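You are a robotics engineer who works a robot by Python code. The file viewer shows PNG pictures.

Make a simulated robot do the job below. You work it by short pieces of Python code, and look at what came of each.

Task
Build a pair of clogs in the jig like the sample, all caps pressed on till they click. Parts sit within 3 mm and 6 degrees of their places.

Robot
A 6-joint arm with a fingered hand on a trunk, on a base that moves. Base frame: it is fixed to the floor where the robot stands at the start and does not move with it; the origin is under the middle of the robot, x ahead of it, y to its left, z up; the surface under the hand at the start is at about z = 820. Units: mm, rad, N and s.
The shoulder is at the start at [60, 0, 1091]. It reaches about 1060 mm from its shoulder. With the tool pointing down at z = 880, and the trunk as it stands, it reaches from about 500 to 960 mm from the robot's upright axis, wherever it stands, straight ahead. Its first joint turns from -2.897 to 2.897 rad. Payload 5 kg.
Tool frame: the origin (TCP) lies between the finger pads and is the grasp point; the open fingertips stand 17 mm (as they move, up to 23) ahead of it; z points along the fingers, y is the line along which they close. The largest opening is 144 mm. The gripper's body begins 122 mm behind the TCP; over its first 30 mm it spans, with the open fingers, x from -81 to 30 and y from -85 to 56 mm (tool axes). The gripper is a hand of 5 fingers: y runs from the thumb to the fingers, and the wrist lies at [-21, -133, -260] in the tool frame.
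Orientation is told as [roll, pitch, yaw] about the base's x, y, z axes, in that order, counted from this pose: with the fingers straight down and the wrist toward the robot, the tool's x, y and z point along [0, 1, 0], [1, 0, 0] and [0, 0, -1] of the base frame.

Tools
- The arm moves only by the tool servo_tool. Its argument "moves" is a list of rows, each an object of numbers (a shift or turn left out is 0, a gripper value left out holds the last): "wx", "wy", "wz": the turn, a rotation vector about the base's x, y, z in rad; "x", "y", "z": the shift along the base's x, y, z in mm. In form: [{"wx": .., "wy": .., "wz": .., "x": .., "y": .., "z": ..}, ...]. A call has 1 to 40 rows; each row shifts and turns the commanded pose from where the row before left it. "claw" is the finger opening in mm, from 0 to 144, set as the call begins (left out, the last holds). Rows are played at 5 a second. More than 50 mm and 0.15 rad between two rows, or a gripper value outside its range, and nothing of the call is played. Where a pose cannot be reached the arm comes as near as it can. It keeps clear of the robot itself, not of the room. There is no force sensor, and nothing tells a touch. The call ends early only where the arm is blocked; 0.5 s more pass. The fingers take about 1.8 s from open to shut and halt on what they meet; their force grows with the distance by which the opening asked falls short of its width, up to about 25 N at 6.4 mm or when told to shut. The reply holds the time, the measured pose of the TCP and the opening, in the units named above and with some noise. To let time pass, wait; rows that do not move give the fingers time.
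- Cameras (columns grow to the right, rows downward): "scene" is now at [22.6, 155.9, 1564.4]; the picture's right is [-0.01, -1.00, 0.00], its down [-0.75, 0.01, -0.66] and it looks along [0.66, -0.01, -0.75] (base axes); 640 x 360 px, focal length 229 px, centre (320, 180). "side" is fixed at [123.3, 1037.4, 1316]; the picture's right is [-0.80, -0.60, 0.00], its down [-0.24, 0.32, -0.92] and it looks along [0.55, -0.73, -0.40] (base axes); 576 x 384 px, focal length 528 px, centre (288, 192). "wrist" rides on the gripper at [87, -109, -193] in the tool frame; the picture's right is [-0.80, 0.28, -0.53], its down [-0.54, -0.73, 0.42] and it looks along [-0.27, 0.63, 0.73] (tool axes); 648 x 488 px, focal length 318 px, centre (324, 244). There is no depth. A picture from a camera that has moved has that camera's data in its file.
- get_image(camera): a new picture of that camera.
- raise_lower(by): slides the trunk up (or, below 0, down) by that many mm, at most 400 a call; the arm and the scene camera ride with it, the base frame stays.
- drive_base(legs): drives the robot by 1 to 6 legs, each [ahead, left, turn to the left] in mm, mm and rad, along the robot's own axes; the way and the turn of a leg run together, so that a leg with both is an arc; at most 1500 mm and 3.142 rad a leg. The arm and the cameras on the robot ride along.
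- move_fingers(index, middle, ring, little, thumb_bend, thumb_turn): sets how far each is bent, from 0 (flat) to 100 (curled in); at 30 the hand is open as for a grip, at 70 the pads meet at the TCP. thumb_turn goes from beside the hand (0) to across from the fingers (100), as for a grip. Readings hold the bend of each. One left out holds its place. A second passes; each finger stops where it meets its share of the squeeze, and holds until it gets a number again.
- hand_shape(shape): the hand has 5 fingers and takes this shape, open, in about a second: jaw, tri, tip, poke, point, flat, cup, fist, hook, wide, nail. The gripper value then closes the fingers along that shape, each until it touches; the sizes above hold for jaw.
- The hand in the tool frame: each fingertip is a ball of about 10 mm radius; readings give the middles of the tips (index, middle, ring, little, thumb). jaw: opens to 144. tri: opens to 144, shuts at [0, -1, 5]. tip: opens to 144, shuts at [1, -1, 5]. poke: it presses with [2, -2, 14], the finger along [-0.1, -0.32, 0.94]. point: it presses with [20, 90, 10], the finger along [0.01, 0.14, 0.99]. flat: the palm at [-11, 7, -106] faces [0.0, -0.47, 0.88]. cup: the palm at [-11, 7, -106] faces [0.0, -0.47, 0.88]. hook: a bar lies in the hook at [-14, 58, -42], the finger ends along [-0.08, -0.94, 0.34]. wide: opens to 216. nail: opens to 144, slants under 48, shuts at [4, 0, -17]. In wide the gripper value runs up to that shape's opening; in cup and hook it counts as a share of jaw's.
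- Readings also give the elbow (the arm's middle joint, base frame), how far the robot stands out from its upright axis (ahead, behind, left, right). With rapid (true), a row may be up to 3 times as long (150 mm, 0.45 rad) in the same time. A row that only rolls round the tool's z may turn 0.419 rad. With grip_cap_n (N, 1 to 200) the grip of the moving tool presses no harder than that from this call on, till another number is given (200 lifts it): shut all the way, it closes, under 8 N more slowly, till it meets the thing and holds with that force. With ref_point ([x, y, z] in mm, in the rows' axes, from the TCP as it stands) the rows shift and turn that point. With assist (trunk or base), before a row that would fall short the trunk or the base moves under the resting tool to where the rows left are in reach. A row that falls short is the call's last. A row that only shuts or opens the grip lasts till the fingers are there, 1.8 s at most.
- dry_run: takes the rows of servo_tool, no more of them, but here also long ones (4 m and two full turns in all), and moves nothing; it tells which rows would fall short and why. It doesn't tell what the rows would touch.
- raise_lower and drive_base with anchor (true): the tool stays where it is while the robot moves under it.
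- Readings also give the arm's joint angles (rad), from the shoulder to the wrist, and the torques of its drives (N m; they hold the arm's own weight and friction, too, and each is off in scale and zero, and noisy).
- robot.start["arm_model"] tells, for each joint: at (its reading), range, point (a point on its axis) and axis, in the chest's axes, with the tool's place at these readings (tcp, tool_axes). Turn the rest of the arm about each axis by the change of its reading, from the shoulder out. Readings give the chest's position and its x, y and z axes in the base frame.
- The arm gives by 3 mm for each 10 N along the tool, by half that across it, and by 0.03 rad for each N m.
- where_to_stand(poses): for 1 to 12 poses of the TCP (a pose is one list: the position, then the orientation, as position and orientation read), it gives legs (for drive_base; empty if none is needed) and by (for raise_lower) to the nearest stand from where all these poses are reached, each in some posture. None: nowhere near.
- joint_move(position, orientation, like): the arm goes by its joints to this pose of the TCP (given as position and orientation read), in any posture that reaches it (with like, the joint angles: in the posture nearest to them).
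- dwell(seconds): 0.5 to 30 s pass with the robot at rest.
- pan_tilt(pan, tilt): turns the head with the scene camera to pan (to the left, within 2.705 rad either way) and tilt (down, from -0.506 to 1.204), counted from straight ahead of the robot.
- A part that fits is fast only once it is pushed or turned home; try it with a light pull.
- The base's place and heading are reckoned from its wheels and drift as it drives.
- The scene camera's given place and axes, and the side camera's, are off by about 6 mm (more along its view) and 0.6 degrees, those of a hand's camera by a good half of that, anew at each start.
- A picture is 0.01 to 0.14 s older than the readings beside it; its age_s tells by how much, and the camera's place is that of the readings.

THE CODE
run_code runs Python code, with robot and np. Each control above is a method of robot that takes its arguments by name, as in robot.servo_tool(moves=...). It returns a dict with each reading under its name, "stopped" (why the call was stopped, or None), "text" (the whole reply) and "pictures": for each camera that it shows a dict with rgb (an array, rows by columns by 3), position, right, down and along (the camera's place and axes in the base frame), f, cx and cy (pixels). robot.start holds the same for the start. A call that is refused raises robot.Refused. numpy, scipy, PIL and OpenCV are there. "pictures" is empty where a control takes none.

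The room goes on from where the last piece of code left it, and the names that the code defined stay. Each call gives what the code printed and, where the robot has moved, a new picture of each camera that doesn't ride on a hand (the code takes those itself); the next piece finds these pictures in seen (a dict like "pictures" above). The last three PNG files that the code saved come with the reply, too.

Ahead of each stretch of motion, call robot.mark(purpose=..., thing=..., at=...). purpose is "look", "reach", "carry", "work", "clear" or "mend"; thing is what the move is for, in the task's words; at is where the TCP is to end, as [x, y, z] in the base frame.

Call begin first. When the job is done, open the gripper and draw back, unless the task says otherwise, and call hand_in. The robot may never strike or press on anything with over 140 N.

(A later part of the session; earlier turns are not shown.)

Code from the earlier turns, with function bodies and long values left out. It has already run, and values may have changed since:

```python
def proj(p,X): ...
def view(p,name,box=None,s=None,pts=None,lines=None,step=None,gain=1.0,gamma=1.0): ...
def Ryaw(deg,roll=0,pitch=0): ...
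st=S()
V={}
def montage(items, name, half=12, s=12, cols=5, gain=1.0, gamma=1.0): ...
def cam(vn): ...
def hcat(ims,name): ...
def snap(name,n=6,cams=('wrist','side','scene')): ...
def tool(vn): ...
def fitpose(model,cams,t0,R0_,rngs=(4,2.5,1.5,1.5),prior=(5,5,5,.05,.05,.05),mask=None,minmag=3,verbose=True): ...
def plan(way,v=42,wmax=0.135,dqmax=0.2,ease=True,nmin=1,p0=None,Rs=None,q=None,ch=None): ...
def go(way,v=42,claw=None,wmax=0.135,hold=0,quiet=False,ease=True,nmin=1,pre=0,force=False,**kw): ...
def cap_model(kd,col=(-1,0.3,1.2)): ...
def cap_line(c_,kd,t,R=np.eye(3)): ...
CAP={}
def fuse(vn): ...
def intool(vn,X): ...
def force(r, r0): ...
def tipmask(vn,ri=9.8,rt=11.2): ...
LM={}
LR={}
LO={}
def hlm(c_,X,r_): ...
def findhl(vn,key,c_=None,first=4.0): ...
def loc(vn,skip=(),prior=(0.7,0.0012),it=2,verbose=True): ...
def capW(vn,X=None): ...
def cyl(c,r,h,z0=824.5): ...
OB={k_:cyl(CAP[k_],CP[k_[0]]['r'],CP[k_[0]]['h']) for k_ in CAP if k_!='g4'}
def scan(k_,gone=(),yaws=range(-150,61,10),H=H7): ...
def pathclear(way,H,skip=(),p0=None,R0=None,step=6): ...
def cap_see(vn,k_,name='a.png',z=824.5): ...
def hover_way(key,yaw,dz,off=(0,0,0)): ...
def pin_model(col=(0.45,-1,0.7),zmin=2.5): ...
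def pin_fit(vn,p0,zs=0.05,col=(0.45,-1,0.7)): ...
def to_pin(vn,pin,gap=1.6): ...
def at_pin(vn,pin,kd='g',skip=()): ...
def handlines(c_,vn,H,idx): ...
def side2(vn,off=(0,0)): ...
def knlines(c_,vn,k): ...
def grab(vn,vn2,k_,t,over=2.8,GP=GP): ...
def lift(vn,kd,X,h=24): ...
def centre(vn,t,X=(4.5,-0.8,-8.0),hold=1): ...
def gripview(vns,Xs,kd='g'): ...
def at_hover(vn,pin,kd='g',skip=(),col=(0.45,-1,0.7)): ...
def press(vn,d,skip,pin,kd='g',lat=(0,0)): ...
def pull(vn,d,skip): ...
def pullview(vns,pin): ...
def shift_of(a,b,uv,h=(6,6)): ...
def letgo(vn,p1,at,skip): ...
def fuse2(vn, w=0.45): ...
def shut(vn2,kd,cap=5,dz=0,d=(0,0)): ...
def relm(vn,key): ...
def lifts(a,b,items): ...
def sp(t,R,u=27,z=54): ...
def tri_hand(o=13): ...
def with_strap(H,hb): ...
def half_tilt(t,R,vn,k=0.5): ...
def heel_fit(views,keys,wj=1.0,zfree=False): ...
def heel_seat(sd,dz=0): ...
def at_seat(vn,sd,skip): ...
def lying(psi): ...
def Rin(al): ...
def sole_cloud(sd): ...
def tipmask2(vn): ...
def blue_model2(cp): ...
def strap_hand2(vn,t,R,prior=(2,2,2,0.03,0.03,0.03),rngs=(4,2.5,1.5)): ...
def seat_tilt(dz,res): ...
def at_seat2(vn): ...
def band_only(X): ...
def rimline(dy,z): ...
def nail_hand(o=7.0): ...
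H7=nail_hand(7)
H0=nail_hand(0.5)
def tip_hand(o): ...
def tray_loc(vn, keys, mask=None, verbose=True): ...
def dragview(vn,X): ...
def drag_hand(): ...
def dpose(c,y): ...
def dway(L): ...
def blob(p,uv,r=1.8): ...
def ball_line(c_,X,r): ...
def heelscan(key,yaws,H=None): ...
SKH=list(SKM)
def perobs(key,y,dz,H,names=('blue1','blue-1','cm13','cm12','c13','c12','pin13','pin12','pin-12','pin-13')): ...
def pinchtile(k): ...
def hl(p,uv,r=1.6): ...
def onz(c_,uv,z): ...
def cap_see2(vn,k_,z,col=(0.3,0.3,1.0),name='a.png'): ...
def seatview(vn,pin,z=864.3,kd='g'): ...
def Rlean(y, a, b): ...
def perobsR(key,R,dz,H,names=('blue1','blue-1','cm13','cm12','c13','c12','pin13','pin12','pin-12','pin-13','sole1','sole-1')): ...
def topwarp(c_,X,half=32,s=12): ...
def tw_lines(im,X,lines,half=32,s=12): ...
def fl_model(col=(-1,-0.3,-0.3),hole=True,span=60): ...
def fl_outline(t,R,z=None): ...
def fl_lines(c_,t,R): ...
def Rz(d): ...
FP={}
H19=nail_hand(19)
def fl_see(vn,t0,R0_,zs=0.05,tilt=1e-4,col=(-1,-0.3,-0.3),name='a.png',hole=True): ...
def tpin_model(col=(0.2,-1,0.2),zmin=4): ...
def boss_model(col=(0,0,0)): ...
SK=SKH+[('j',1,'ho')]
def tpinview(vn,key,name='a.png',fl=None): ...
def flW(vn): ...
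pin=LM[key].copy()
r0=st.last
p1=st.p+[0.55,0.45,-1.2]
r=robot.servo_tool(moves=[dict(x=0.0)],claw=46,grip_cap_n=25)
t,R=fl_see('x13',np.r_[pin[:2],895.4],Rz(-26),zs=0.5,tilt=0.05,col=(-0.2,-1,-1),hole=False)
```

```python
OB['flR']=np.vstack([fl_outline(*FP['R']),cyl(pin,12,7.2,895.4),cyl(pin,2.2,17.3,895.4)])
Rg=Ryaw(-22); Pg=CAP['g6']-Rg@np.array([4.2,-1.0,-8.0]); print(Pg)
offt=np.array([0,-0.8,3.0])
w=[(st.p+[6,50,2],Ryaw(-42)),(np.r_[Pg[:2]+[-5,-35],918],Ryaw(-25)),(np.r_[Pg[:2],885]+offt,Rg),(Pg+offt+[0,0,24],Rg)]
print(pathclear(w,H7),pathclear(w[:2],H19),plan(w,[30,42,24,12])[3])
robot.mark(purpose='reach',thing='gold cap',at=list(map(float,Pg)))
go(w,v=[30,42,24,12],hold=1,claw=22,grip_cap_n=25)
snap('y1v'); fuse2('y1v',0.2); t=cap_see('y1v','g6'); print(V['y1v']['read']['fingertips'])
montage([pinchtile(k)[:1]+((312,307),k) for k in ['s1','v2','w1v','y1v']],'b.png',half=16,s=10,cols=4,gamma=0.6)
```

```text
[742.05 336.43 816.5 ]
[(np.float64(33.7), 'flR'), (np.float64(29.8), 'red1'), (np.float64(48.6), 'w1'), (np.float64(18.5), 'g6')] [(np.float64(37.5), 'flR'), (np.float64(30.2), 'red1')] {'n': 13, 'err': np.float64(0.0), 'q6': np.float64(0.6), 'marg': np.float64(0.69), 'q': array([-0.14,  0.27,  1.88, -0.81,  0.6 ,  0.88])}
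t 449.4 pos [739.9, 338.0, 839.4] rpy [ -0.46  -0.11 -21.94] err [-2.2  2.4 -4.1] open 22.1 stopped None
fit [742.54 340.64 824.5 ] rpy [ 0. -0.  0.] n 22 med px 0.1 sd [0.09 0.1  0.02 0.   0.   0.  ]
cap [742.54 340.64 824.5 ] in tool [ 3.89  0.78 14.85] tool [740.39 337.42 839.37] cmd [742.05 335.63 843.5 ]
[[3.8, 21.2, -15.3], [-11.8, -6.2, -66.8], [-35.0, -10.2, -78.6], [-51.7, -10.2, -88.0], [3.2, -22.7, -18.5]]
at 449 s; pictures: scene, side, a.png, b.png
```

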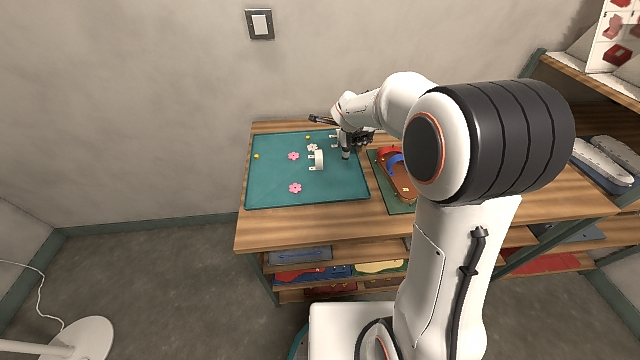

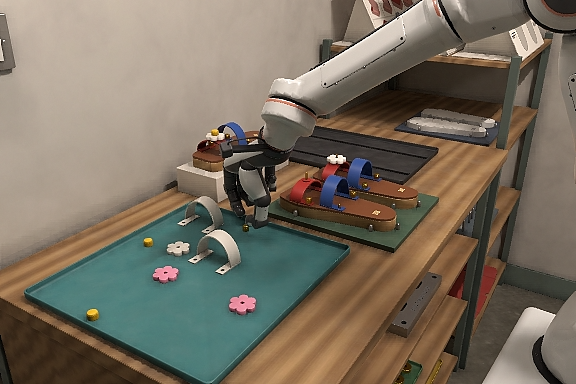

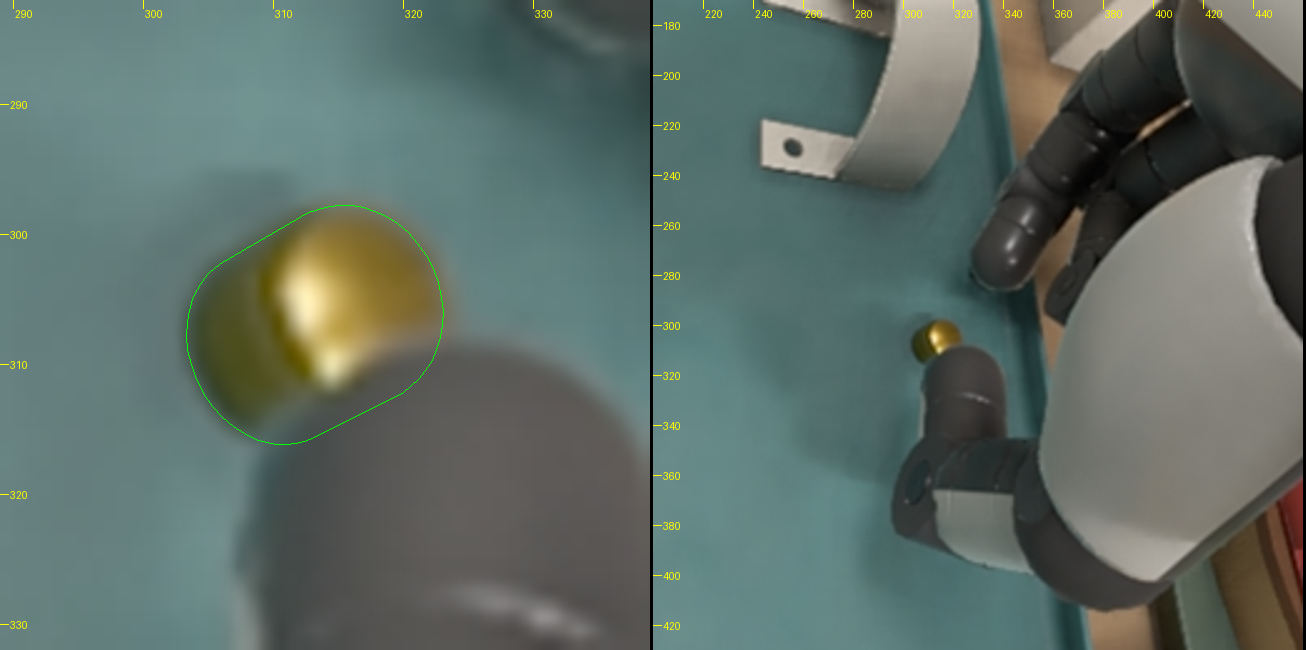

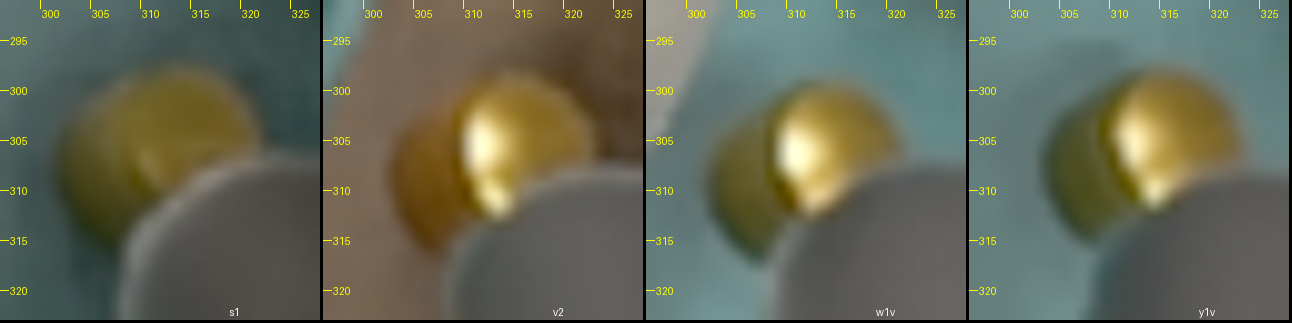

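```python
r0=st.last
centre('y1v',t,X=(3.9,-0.6,-8.3))
snap('y2v'); fuse('y2v'); t=cap_see('y2v','g6'); print(V['y2v']['read']['fingertips'], force(V['y2v']['read'],r0))
montage([pinchtile(k) for k in ['s2','v3','w2v','y2v']],'b.png',half=19,s=9,cols=4,gamma=0.6)
```

```text
t 450.7 pos [742.2, 336.8, 818.4] rpy [ -0.46  -0.23 -21.94] err [-1.1  1.8 -2. ] open 21.9 stopped None
force (array([ 1.83, -0.72,  1.35]), 2.2560919473727887)
fit [742.37 341.4  824.5 ] rpy [-0. -0.  0.] n 26 med px 0.17 sd [0.14 0.11 0.03 0.   0.   0.  ]
cap [742.37 341.4  824.5 ] in tool [ 5.07 -1.81 -7.98] tool [742.15 335.96 816.57] cmd [743.3  334.95 820.36]
[[4.3, 20.7, -16.9], [-11.8, -6.2, -66.8], [-35.0, -10.2, -78.6], [-51.7, -10.2, -88.0], [3.2, -22.7, -18.5]] (array([ 1.83, -0.72,  1.35]), 2.2560919473727887)
at 451 s; pictures: scene, side, a.png, b.png
```

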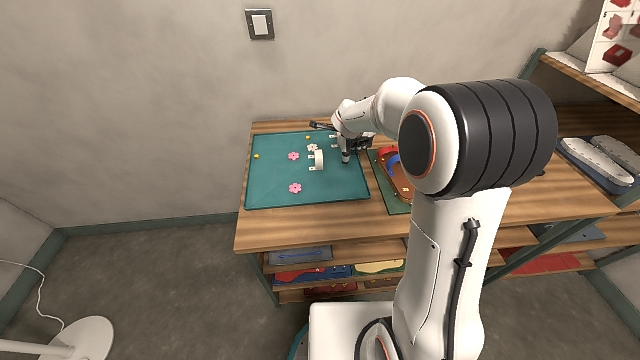

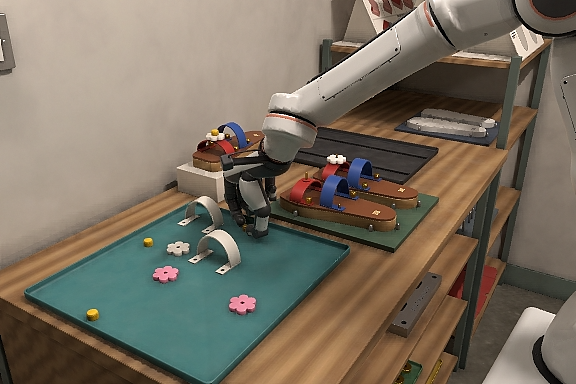

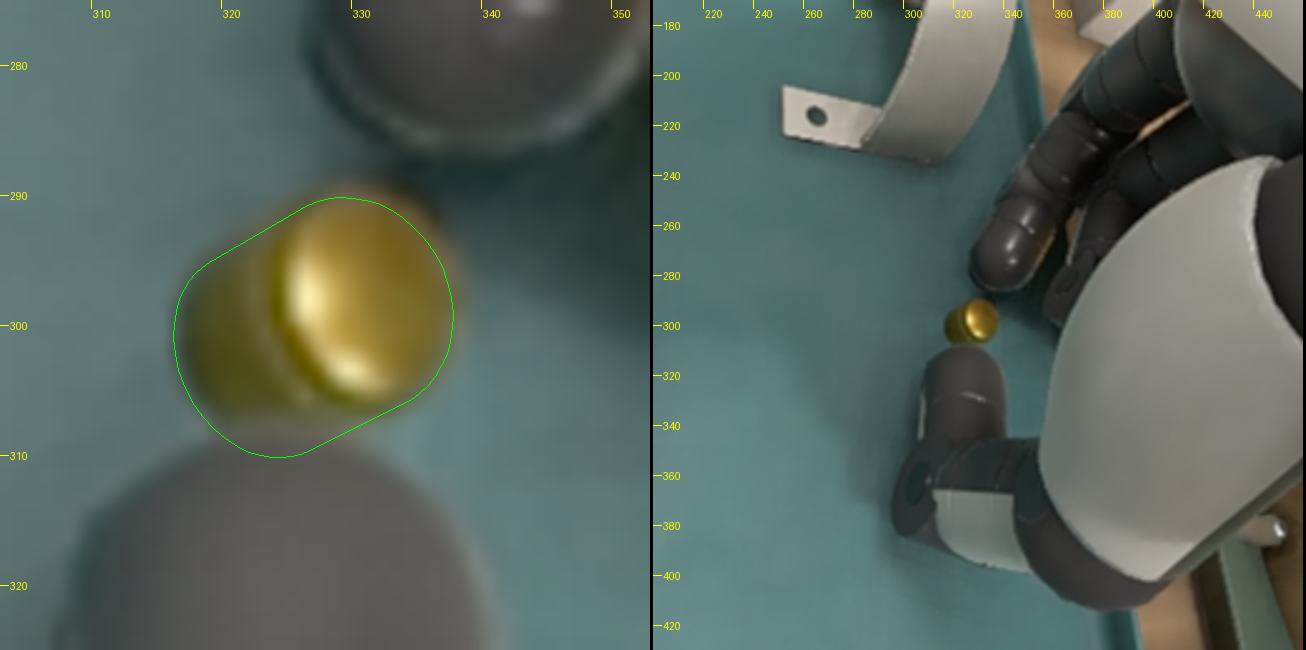

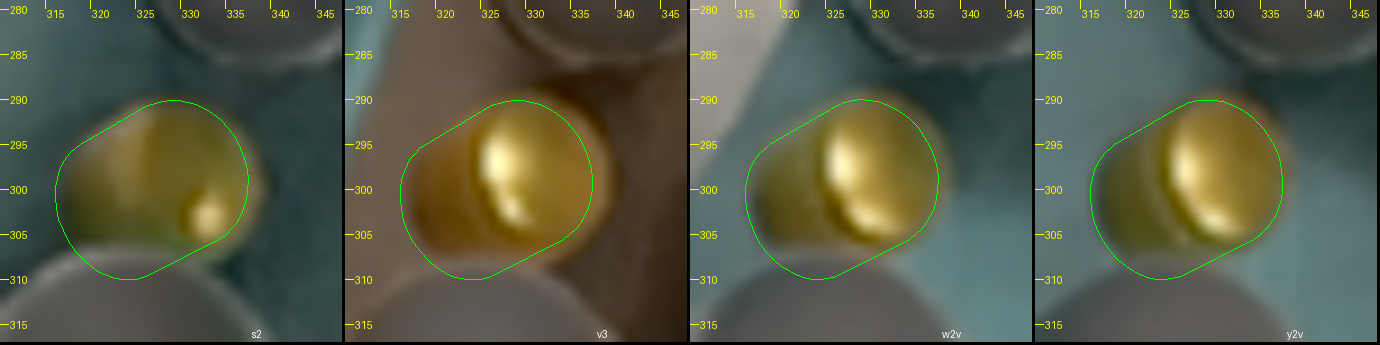

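```python
r=go([(st.p+st.R[:,0]*0.55+[0,0,-0.4],None)],claw=0,grip_cap_n=5,hold=4)
snap('y3v'); fuse('y3v'); print(V['y3v']['read']['fingertips'],force(V['y3v']['read'],r0))
montage([pinchtile(k) for k in ['i7','k2','s3','u3','l1','v4','w3v','y3v']],'b.png',half=19,s=9,cols=4,gamma=0.6)
```

```text
t 452.2 pos [742.5, 335.9, 817.2] rpy [ -0.46  -0.23 -21.94] err [-1.   0.4 -2.8] open 9.9 stopped None
[[6.0, 14.0, -17.0], [-11.3, -6.3, -76.4], [-34.9, -9.1, -86.1], [-50.6, -9.5, -94.1], [3.8, -15.4, -18.9]] (array([ 1.32, -0.16,  1.98]), 2.6568581758555854)
at 452 s; pictures: scene, side, b.png
```

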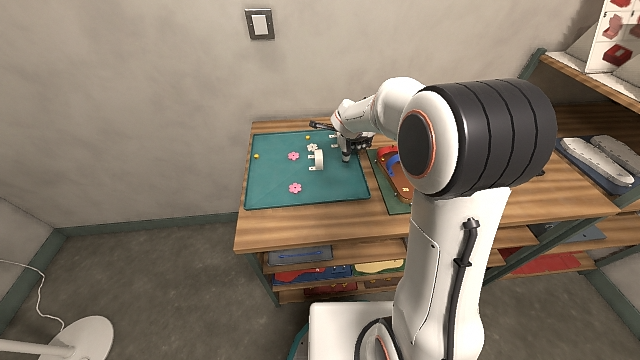

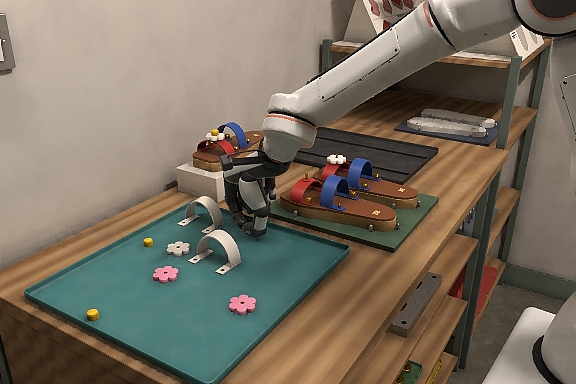

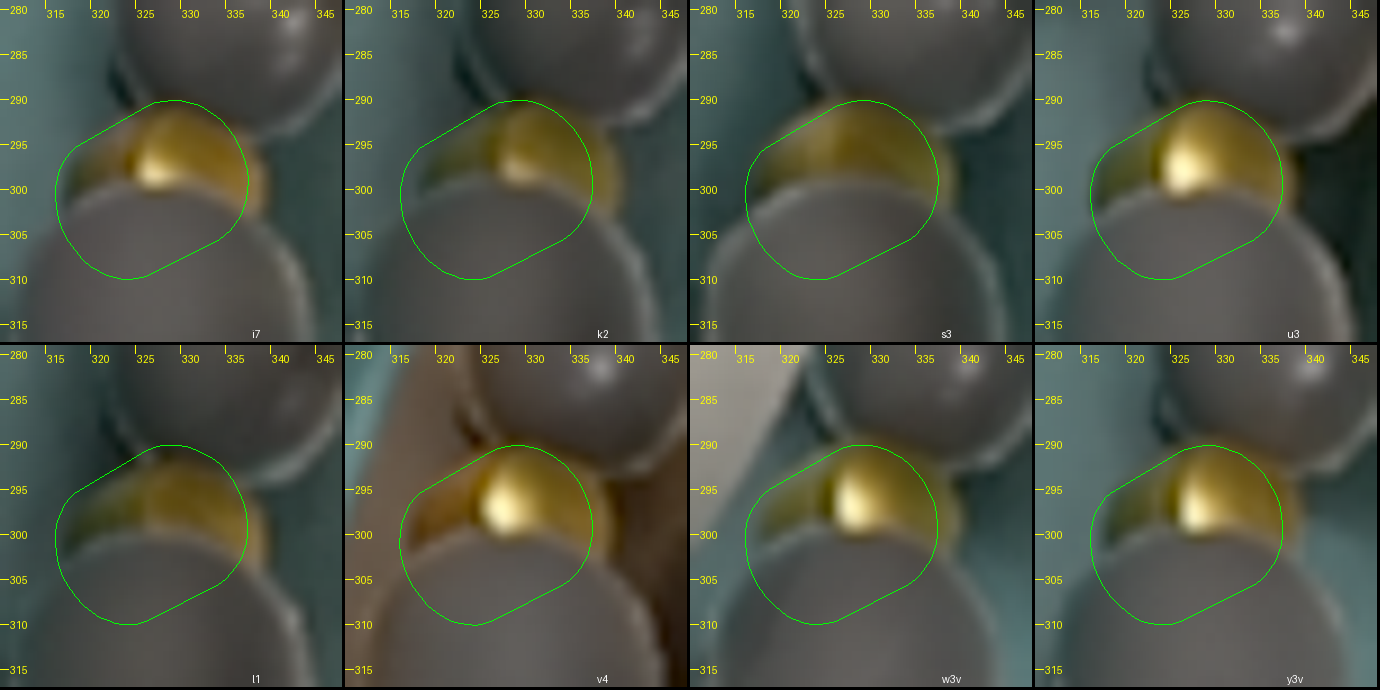

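```python
robot.mark(purpose='carry',thing='gold cap',at=[603,208,857])
r=go([(st.p+[0,0,10],None)],v=5,ease=False); snap('y4v'); fuse('y4v')
r=go([(st.p+[0,0,18],None)],v=4.5,ease=False); snap('y5v'); fuse('y5v')
montage([pinchtile(k) for k in ['s4','u4','v6','w5v','y3v','y4v','y5v','s5']],'b.png',half=19,s=9,cols=4,gamma=0.6)
Xc=np.array([4.6,-1.2,-7.4]); OB.pop('g6',None)
key=('p',1,2)
for y in(-99,-96,-93,-90,-87):
  for a,b in((0,0),(2,1.5)):
    R=Rlean(y,a,b); print(y,a,b,perobsR(key,R,-9,H0),perobsR(key,R,5,H0),perobsR(key,R,-3,H7))
```

```text
t 453.0 pos [743.1, 337.8, 826.7] rpy [ -0.46  -0.23 -21.94] err [-0.4  2.3 -3.3] open 9.4 stopped None
t 454.3 pos [741.7, 337.8, 844.8] rpy [ -0.46  -0.23 -21.94] err [-1.8  2.3 -3.2] open 9.4 stopped None
-99 0 0 {'blue1': 1.1, 'pin12': 1.6, 'sole1': 1.1} {'blue1': 4.4} {}
-99 2 1.5 {'blue1': 1.3, 'pin12': 1.8, 'sole1': 1.4} {'blue1': 4.7} {}
-96 0 0 {'blue1': 1.0, 'pin12': 1.6, 'sole1': 1.0} {'blue1': 5.0} {}
-96 2 1.5 {'blue1': 1.2, 'pin12': 1.8, 'sole1': 1.5} {'blue1': 5.3} {}
-93 0 0 {'blue1': 1.0, 'pin12': 1.5, 'sole1': 0.9} {'blue1': 5.6} {}
-93 2 1.5 {'blue1': 1.2, 'pin12': 1.8, 'sole1': 1.4} {'blue1': 5.9} {}
-90 0 0 {'blue1': 1.1, 'c13': 5.9, 'pin12': 1.5, 'sole1': 0.8} {'blue1': 4.2} {'blue1': 4.7}
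-90 2 1.5 {'blue1': 1.2, 'pin12': 1.8, 'sole1': 1.3} {'blue1': 5.1} {'blue1': 5.6}
-87 0 0 {'blue1': 0.8, 'c13': 5.8, 'pin12': 1.5, 'sole1': 0.8} {'blue1': 1.5} {'blue1': 1.8}
-87 2 1.5 {'blue1': 1.2, 'pin12': 1.7, 'sole1': 1.3} {'blue1': 2.5} {'blue1': 2.7}
at 454 s; pictures: scene, side, b.png
```

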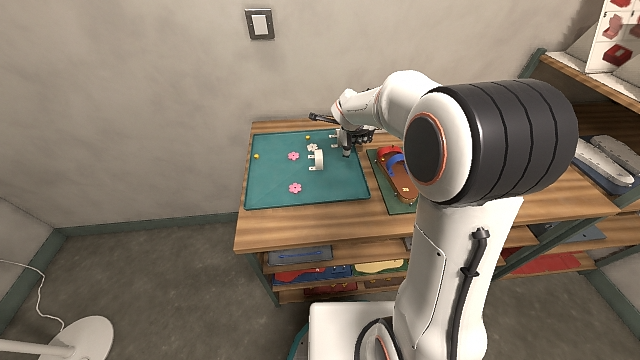

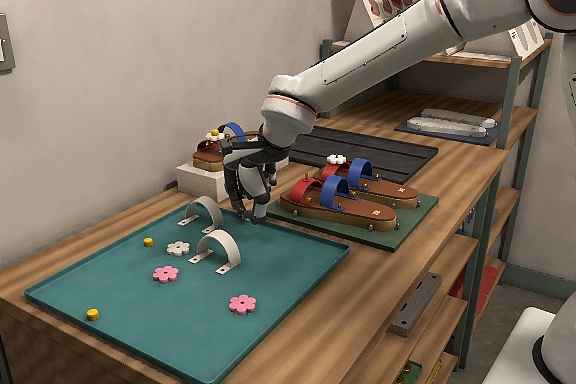

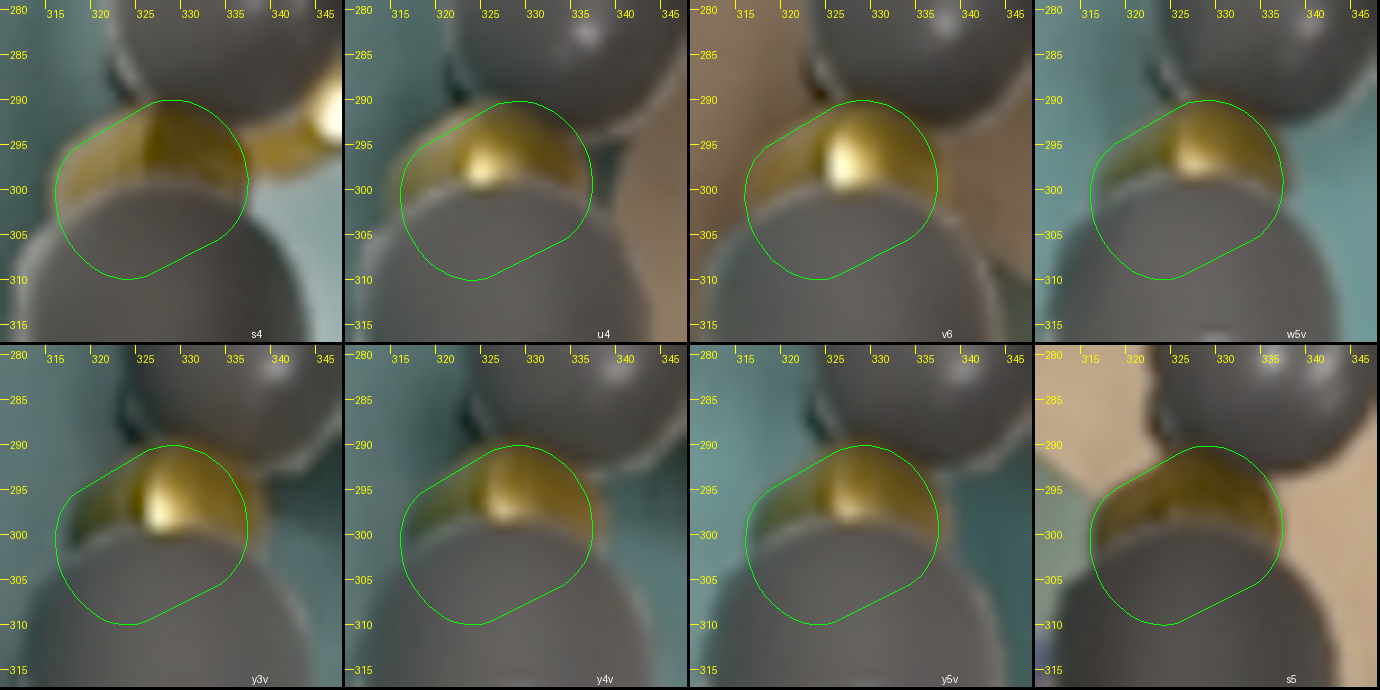

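```python
Ph,Rh=hover_way(key,-93,26)
w=[(st.p+[-6,-3,30],Ryaw(-25)),(st.p+[-45,-20,62],Ryaw(-45)),(np.r_[Ph[:2]+[4,40],912],Ryaw(-90)),(np.r_[Ph[:2]+[-1,8],908],Rh),(Ph+[0,-0.8,3.3],Rh)]
print(pathclear(w,H0),plan(w,[14,20,24,16,9],wmax=0.1)[3])
go(w,v=[14,20,24,16,9],wmax=0.1,hold=1)
pin=LM[key].copy(); SK=SKH+[key,('j',1,'ho'),('j',1,'toe')]
pf=at_hover('y6v',pin,skip=SK,col=(-1,-0.4,0.7))
c_=cam('y6v'); print(findhl('y6v',key),proj(c_,hlm(c_,LM[key],LR[key])))
for k_ in LO['y6v']: print(k_,np.round(LO['y6v'][k_]-proj(c_,hlm(c_,LM[k_],LR[k_])),2))
```

```text
[(np.float64(25.5), 'w1'), (np.float64(49.1), 'w1'), (np.float64(23.6), 'blue1'), (np.float64(12.6), 'blue1'), (np.float64(4.6), 'blue1')] {'n': 19, 'err': np.float64(0.0), 'q6': np.float64(0.6), 'marg': np.float64(0.67), 'q': array([-0.1 ,  0.15,  1.9 , -1.12,  1.52,  1.53])}
t 458.4 pos [602.0, 210.4, 891.3] rpy [ -0.17   0.   -92.7 ] err [-1.4  2.6 -3.5] open 0.0 stopped None
loc y6v 3 [-0.01 -0.14  0.35 -0.03 -0.01 -0.05] rms 0.17 []
fit [605.8  210.97 898.42] rpy [0. 0. 0.] n 0 med px nan sd [1.5  1.5  0.03 0.   0.   0.  ]
cap in tool [ 4.6 -1.2 -7.4] open 0.0
fit [609.19 211.26 862.92] rpy [-0.  0. -0.] n 22 med px 0.14 sd [0.1  0.11 0.03 0.   0.   0.  ]
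pin fit - map [ 1.18  1.69 -0.  ] cap-pin [-2.21  1.4  25.5 ]
None [303.82 309.03]
('j', 1, 'fo') [0.23 0.05]
('j', -1, 'toe') [-0.27  0.13]
('j', -1, 'fi') [-0.12 -0.13]
at 458 s; pictures: scene, side, a.png
```

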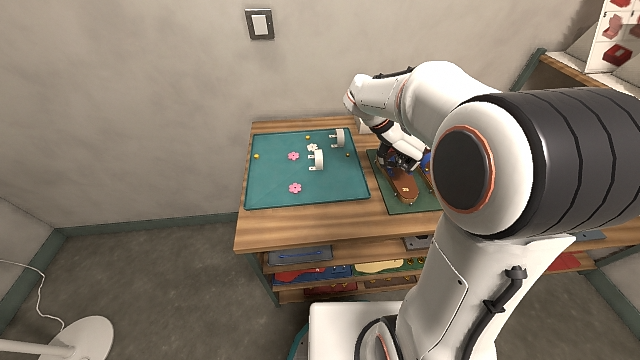

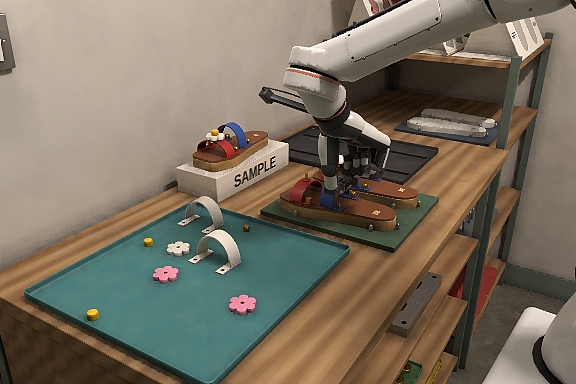

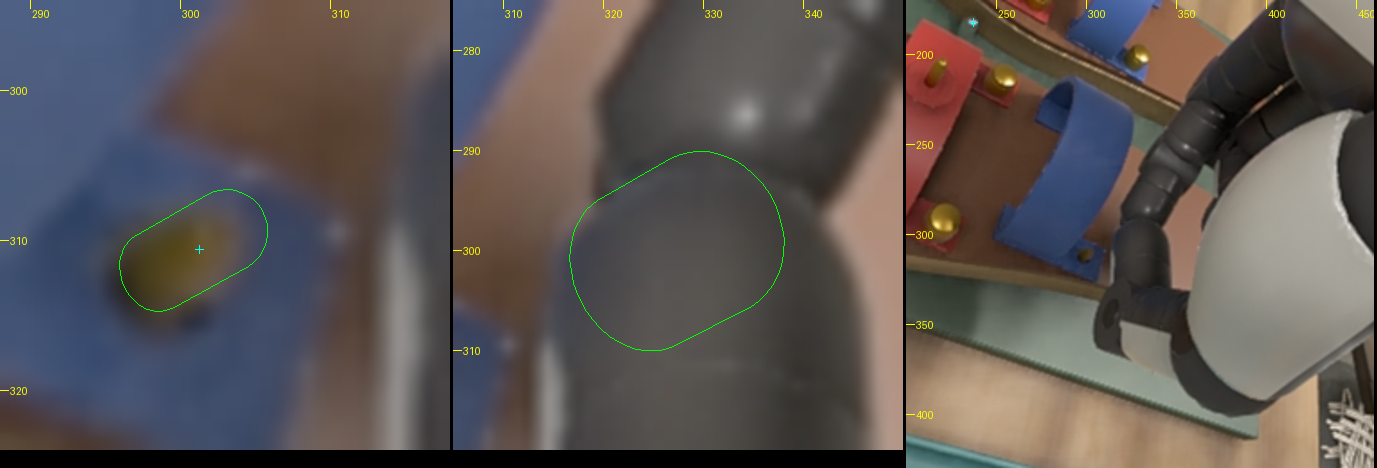

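```python
snap('z0',n=12)
sv=side2('z0',(0.9,0.1)); a=view(sv,None,(234,216,260,240),22,gamma=0.7,lines=[cap_line(sv,'g',CAP['g6'])],step=5)
s2=side2('x13',(0.9,0.1)); b=view(s2,None,(234,216,260,240),22,gamma=0.7,lines=[cap_line(s2,'g',CAP['g6'])],step=5); hcat([a,b],'a.png')
hcat([view(V[v_+'_scene'],None,(338,144,358,164),26,gamma=0.7,step=5) for v_ in('z0','x13')],'b.png')
LM[key]=LM[key]+[1.1,1.5,0]
```

```text
at 458 s; pictures: a.png, b.png
```

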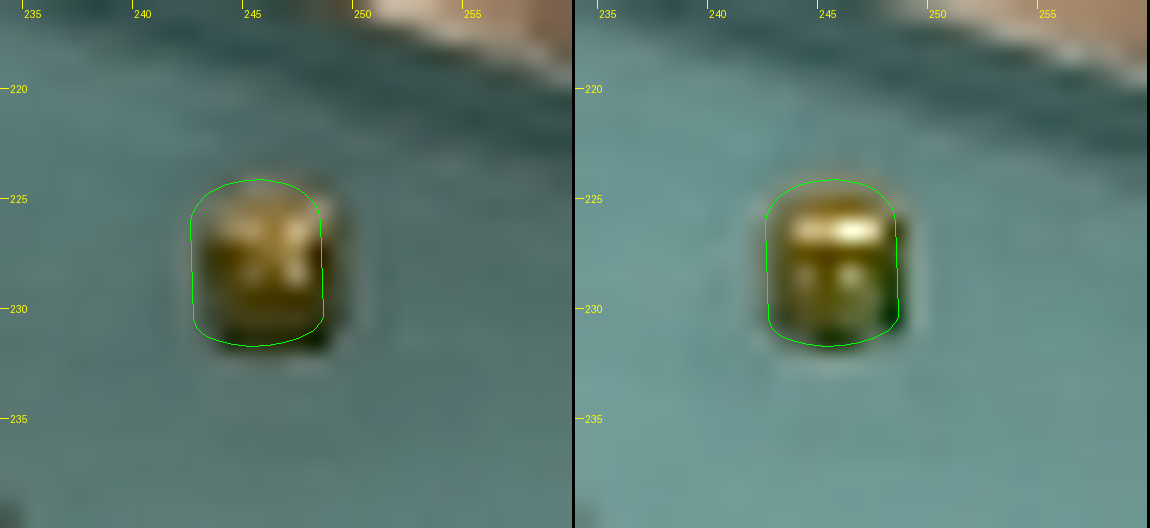

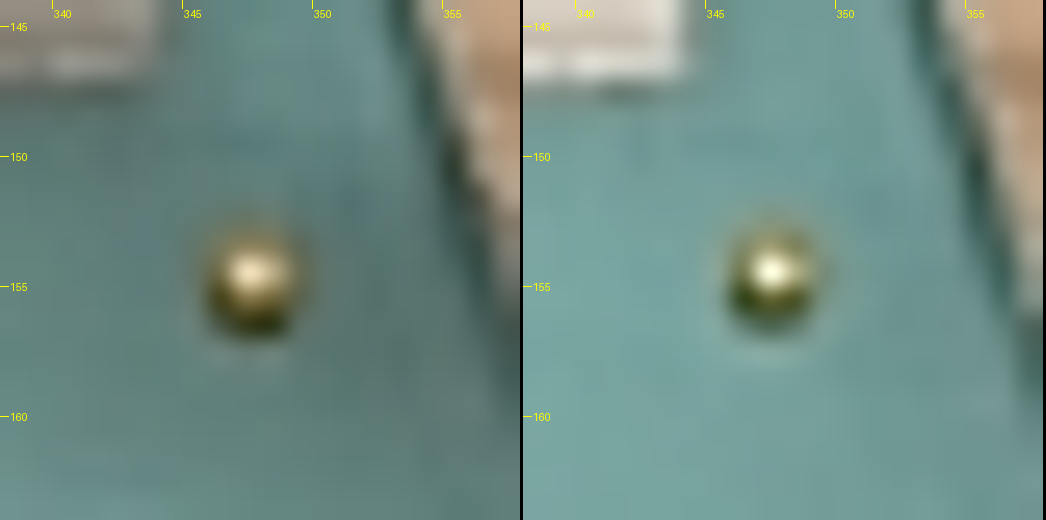

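```python
CAP['g6']=np.array([742.3,340.3,824.5]); OB['g6']=cyl(CAP['g6'],5.85,11.8)
Rg=Ryaw(-24); Pg=CAP['g6']-Rg@np.array([4.2,-1.0,-8.0]); print(Pg)
offt=np.array([1.2,-1.5,3.5])
w=[(st.p+[-1,8,14],None),(st.p+[6,45,19],Ryaw(-88)),(np.r_[Pg[:2]+[-40,-18],905],Ryaw(-42)),(np.r_[Pg[:2],878]+offt,Rg),(Pg+offt+[0,0,24],Rg)]
print(pathclear(w,H7),plan(w,[14,26,36,24,12])[3])
robot.mark(purpose='mend',thing='fallen gold cap',at=list(map(float,Pg+[0,0,5.5])))
go(w,v=[14,26,36,24,12],hold=1,claw=22,grip_cap_n=25)
snap('z1'); fuse2('z1',0.1); t=cap_see('z1','g6'); print(V['z1']['read']['fingertips'])
montage([pinchtile(k)[:1]+((312,307),k) for k in ['v2','w1v','y1v','z1']],'b.png',half=16,s=10,cols=4,gamma=0.6)
```

```text
[741.51 336.06 816.5 ]
[(np.float64(5.6), 'blue1'), (np.float64(11.5), 'blue1'), (np.float64(23.6), 'blue1'), (np.float64(45.1), 'w1'), (np.float64(18.4), 'g6')] {'n': 16, 'err': np.float64(0.0), 'q6': np.float64(0.62), 'marg': np.float64(0.67), 'q': array([-0.15,  0.27,  1.87, -0.84,  0.62,  0.92])}
t 462.0 pos [742.4, 336.9, 839.2] rpy [ -0.17   0.   -23.78] err [-0.3  2.3 -4.8] open 22.9 stopped None
fit [741.08 342.02 824.5 ] rpy [ 0. -0.  0.] n 22 med px 0.1 sd [0.1  0.09 0.02 0.   0.   0.  ]
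cap [741.08 342.02 824.5 ] in tool [ 5.12 -2.7  14.55] tool [741.53 336.29 839.06] cmd [742.71 334.56 844.  ]
[[2.9, 22.3, -16.2], [-12.0, -5.9, -67.9], [-35.2, -10.1, -78.2], [-51.5, -11.4, -87.7], [2.7, -23.7, -16.4]]
at 462 s; pictures: scene, side, a.png, b.png
```

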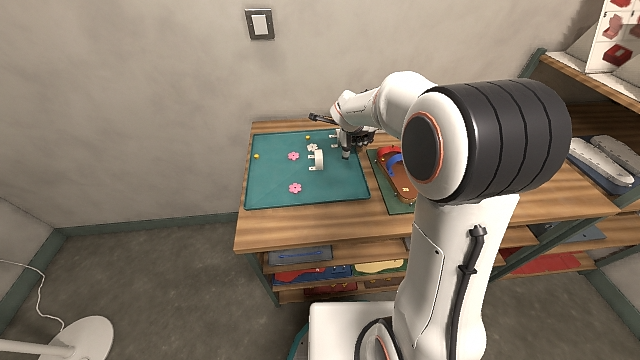

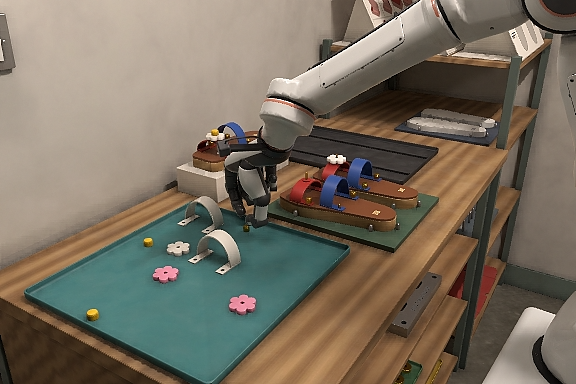

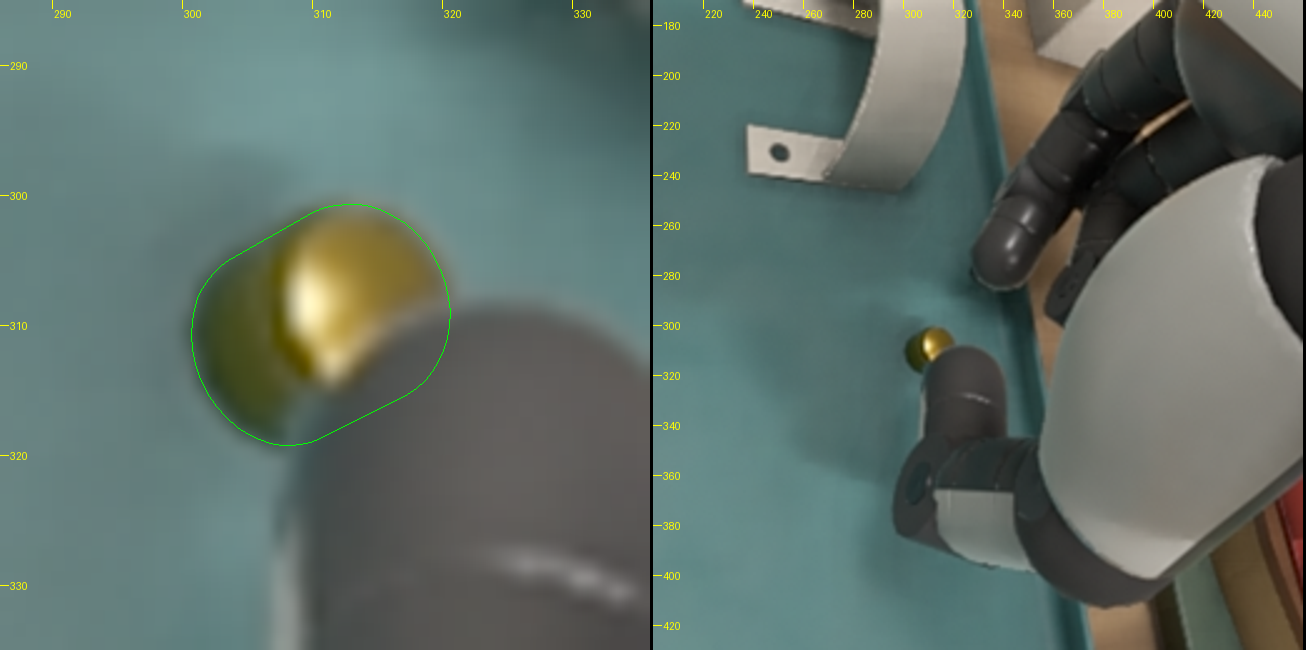

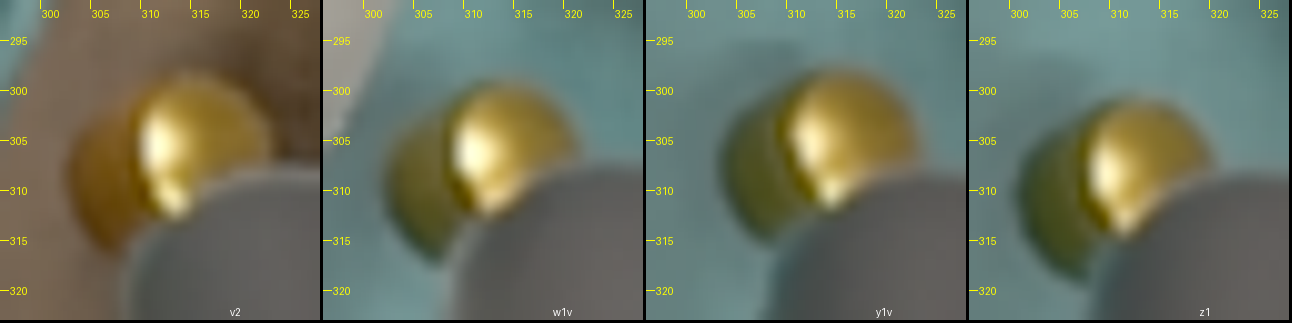

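```python
r0=st.last; T_,R_=tool('z1'); d=t-(T_+R_@np.array([4.0,-0.6,-3.0])); d[2]=826.0-st.p[2]; print(d)
go([(st.p+[d[0],d[1],-7],None),(st.p+d+[0,0,3],None),(st.p+d,None)],v=[8,8,3],ease=False,hold=1)
snap('z2'); fuse('z2'); t=cap_see('z2','g6'); print(V['z2']['read']['fingertips'], force(V['z2']['read'],r0))
def notchtile(k,X=(4.5,-1.1,-2.8),kd='g'):
    c_=cam(k); T_,R_=tool(k); return (c_,(326,299),k,None,[cap_line(c_,kd,T_+R_@np.array(X),R_@np.diag([1,-1,-1.]))])
montage([notchtile(k) for k in ['w6v','z2']],'b.png',half=19,s=14,cols=4,gamma=0.6)
```

```text
[ -1.54   1.82 -18.  ]
t 463.2 pos [740.0, 337.3, 822.2] rpy [ -0.17   0.   -23.89] err [-1.2  0.9 -3.8] open 22.9 stopped None
fit [739.71 341.13 824.5 ] rpy [ 0. -0. -0.] n 26 med px 0.12 sd [0.12 0.09 0.02 0.   0.   0.  ]
cap [739.71 341.13 824.5 ] in tool [ 4.19 -1.01 -3.09] tool [738.93 336.88 821.43] cmd [741.17 336.37 826.  ]
[[2.9, 22.3, -16.2], [-12.0, -5.9, -67.9], [-35.2, -10.1, -78.2], [-51.5, -11.4, -87.7], [2.7, -23.7, -16.4]] (array([-3.03,  0.55,  1.96]), 0.4443397244130326)
at 463 s; pictures: scene, side, a.png, b.png
```

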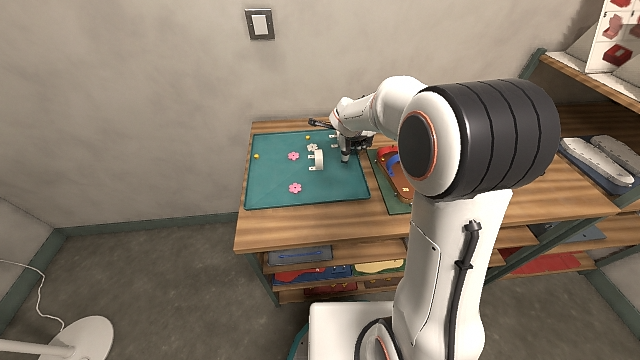

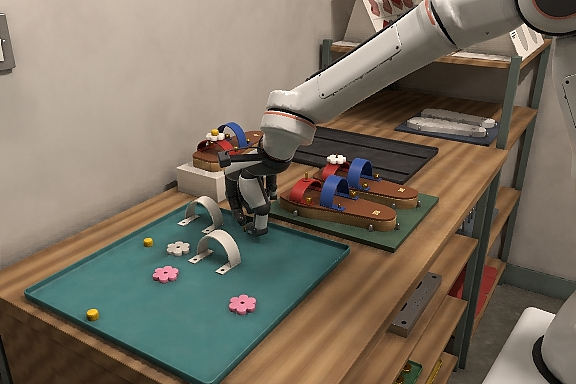

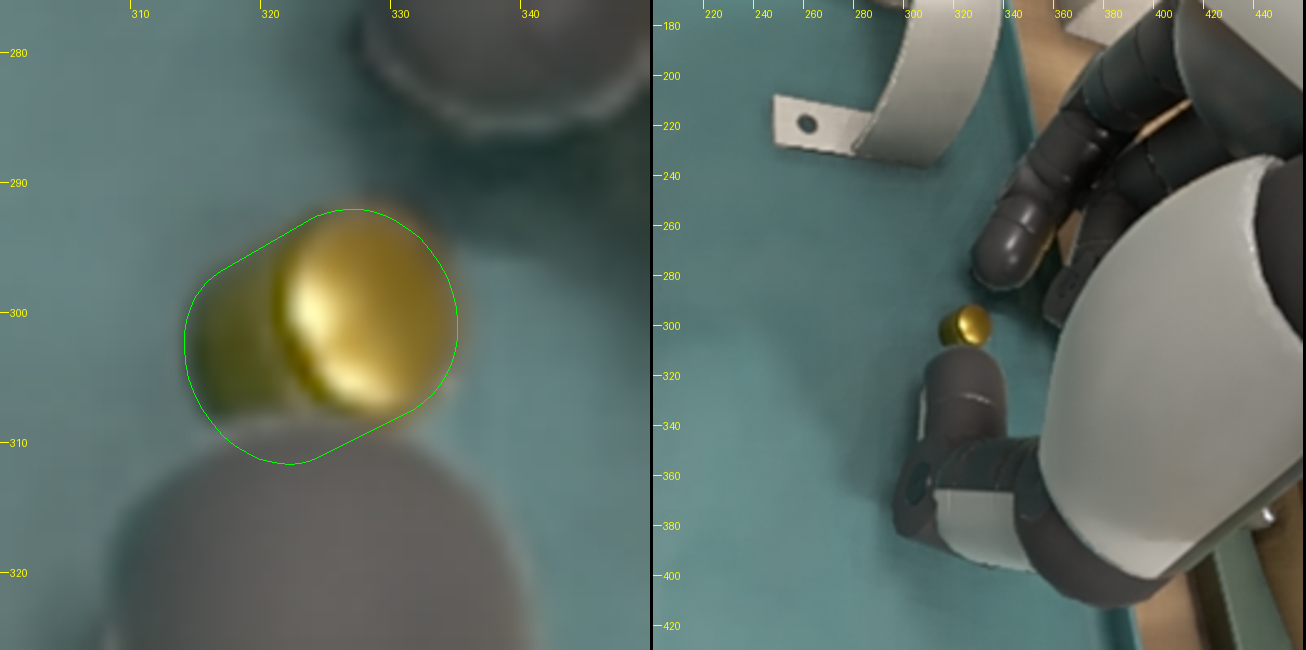

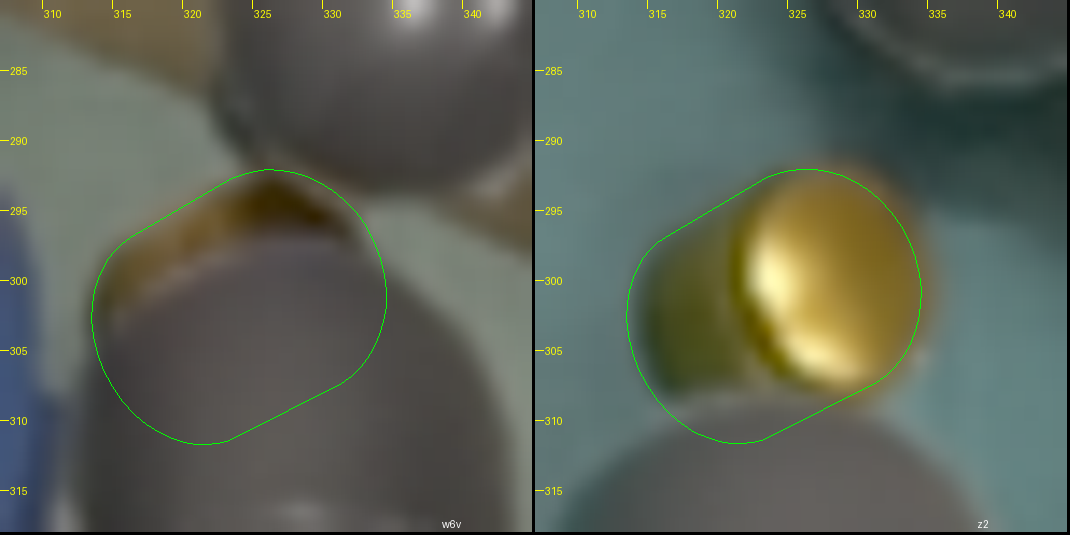

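```python
r=go([(st.p+[0,0,0.01],None)],claw=0,grip_cap_n=5,hold=4)
snap('z3'); fuse('z3'); print(V['z3']['read']['fingertips'],force(V['z3']['read'],r0))
robot.mark(purpose='carry',thing='gold cap',at=[604,210,862])
r=go([(st.p+[0,0,4.5],None)],v=0.75,ease=False); snap('z4'); fuse('z4'); print(V['z4']['read']['fingertips'])
montage([notchtile(k) for k in ['w6v','z3','z4']],'b.png',half=19,s=12,cols=4,gamma=0.6)
```

```text
t 465.5 pos [740.1, 337.2, 822.4] rpy [ -0.17   0.   -23.89] err [-1.1  0.8 -3.6] open 4.4 stopped None
[[4.9, 11.0, -14.8], [-12.5, -4.3, -79.6], [-36.7, -8.8, -90.2], [-51.9, -9.2, -97.7], [3.1, -15.4, -18.3]] (array([-0.85, -0.41,  1.5 ]), 1.0216728678812053)
t 467.3 pos [741.5, 337.8, 828.6] rpy [ -0.17   0.   -23.89] err [ 0.3  1.4 -1.9] open 4.3 stopped None
[[4.9, 11.0, -14.8], [-11.4, -2.6, -80.9], [-36.3, -8.2, -90.0], [-52.5, -8.0, -97.8], [3.1, -15.4, -18.3]]
at 467 s; pictures: scene, side, b.png
```

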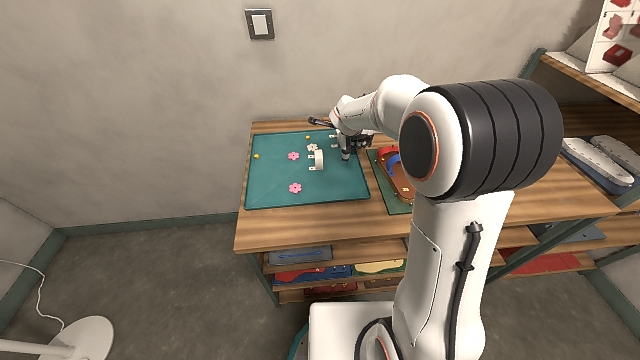

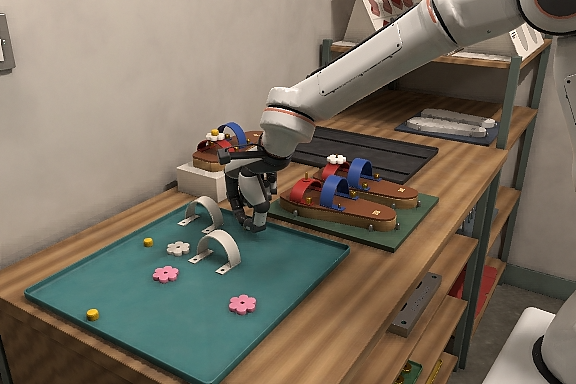

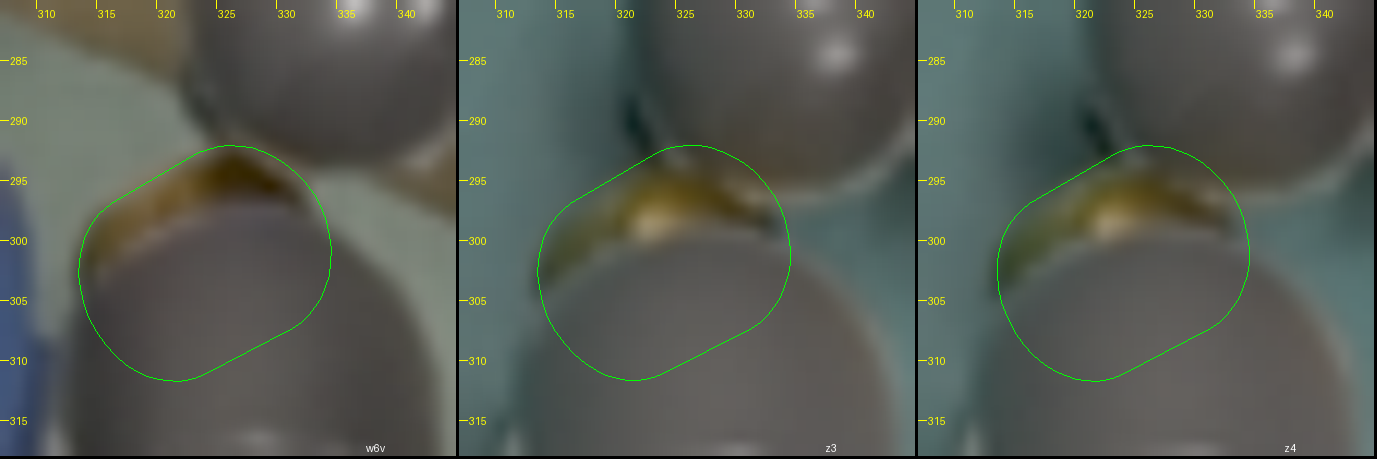

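```python
r=robot.dwell(seconds=2.0); st.last=r
snap('z5'); fuse('z5')
montage([notchtile(k,(4.3,-2.3,-3.1)) for k in ['z3','z4','z5']],'b.png',half=19,s=12,cols=4,gamma=0.6)
for k in('z3','z4','z5'):
    T_,R_=tool(k); t_,_=fitpose(cap_model('g',(-1,0,1)),[cam(k)],T_+R_@np.array([4.3,-2.3,-3.1]),R_@np.diag([1,-1,-1.]),mask=tipmask(k,9,10.5),prior=(3,3,0.05,1e-4,1e-4,1e-4),rngs=(2.5,1.8,1.2),minmag=2.0,verbose=False); print(k,intool(k,t_),V[k]['read']['opening'])
for uv in[(323,298),(335,292),(326,303)]: print(uv,np.round(shift_of(V['z4']['rgb'],V['z5']['rgb'],np.array(uv,float),(4,3)),2))
sv=side2('z5',(0.9,0.1)); tc=capW('z5',np.array([4.3,-2.3,-3.1])); uv=proj(sv,tc); view(sv,'a.png',(uv[0]-14,uv[1]-16,uv[0]+14,uv[1]+8),28,gamma=0.6,lines=[cap_line(sv,'g',tc)],step=5)
```

```text
z3 [ 4.53 -2.84 -3.1 ] 4.4
z4 [ 4.58 -2.61 -3.1 ] 4.3
z5 [ 4.59 -2.64 -3.1 ] 4.3
(323, 298) [ 0.   -0.03]
(335, 292) [-0.09  0.01]
(326, 303) [ 0.14 -0.04]
at 469 s; pictures: scene, side, b.png, a.png
```

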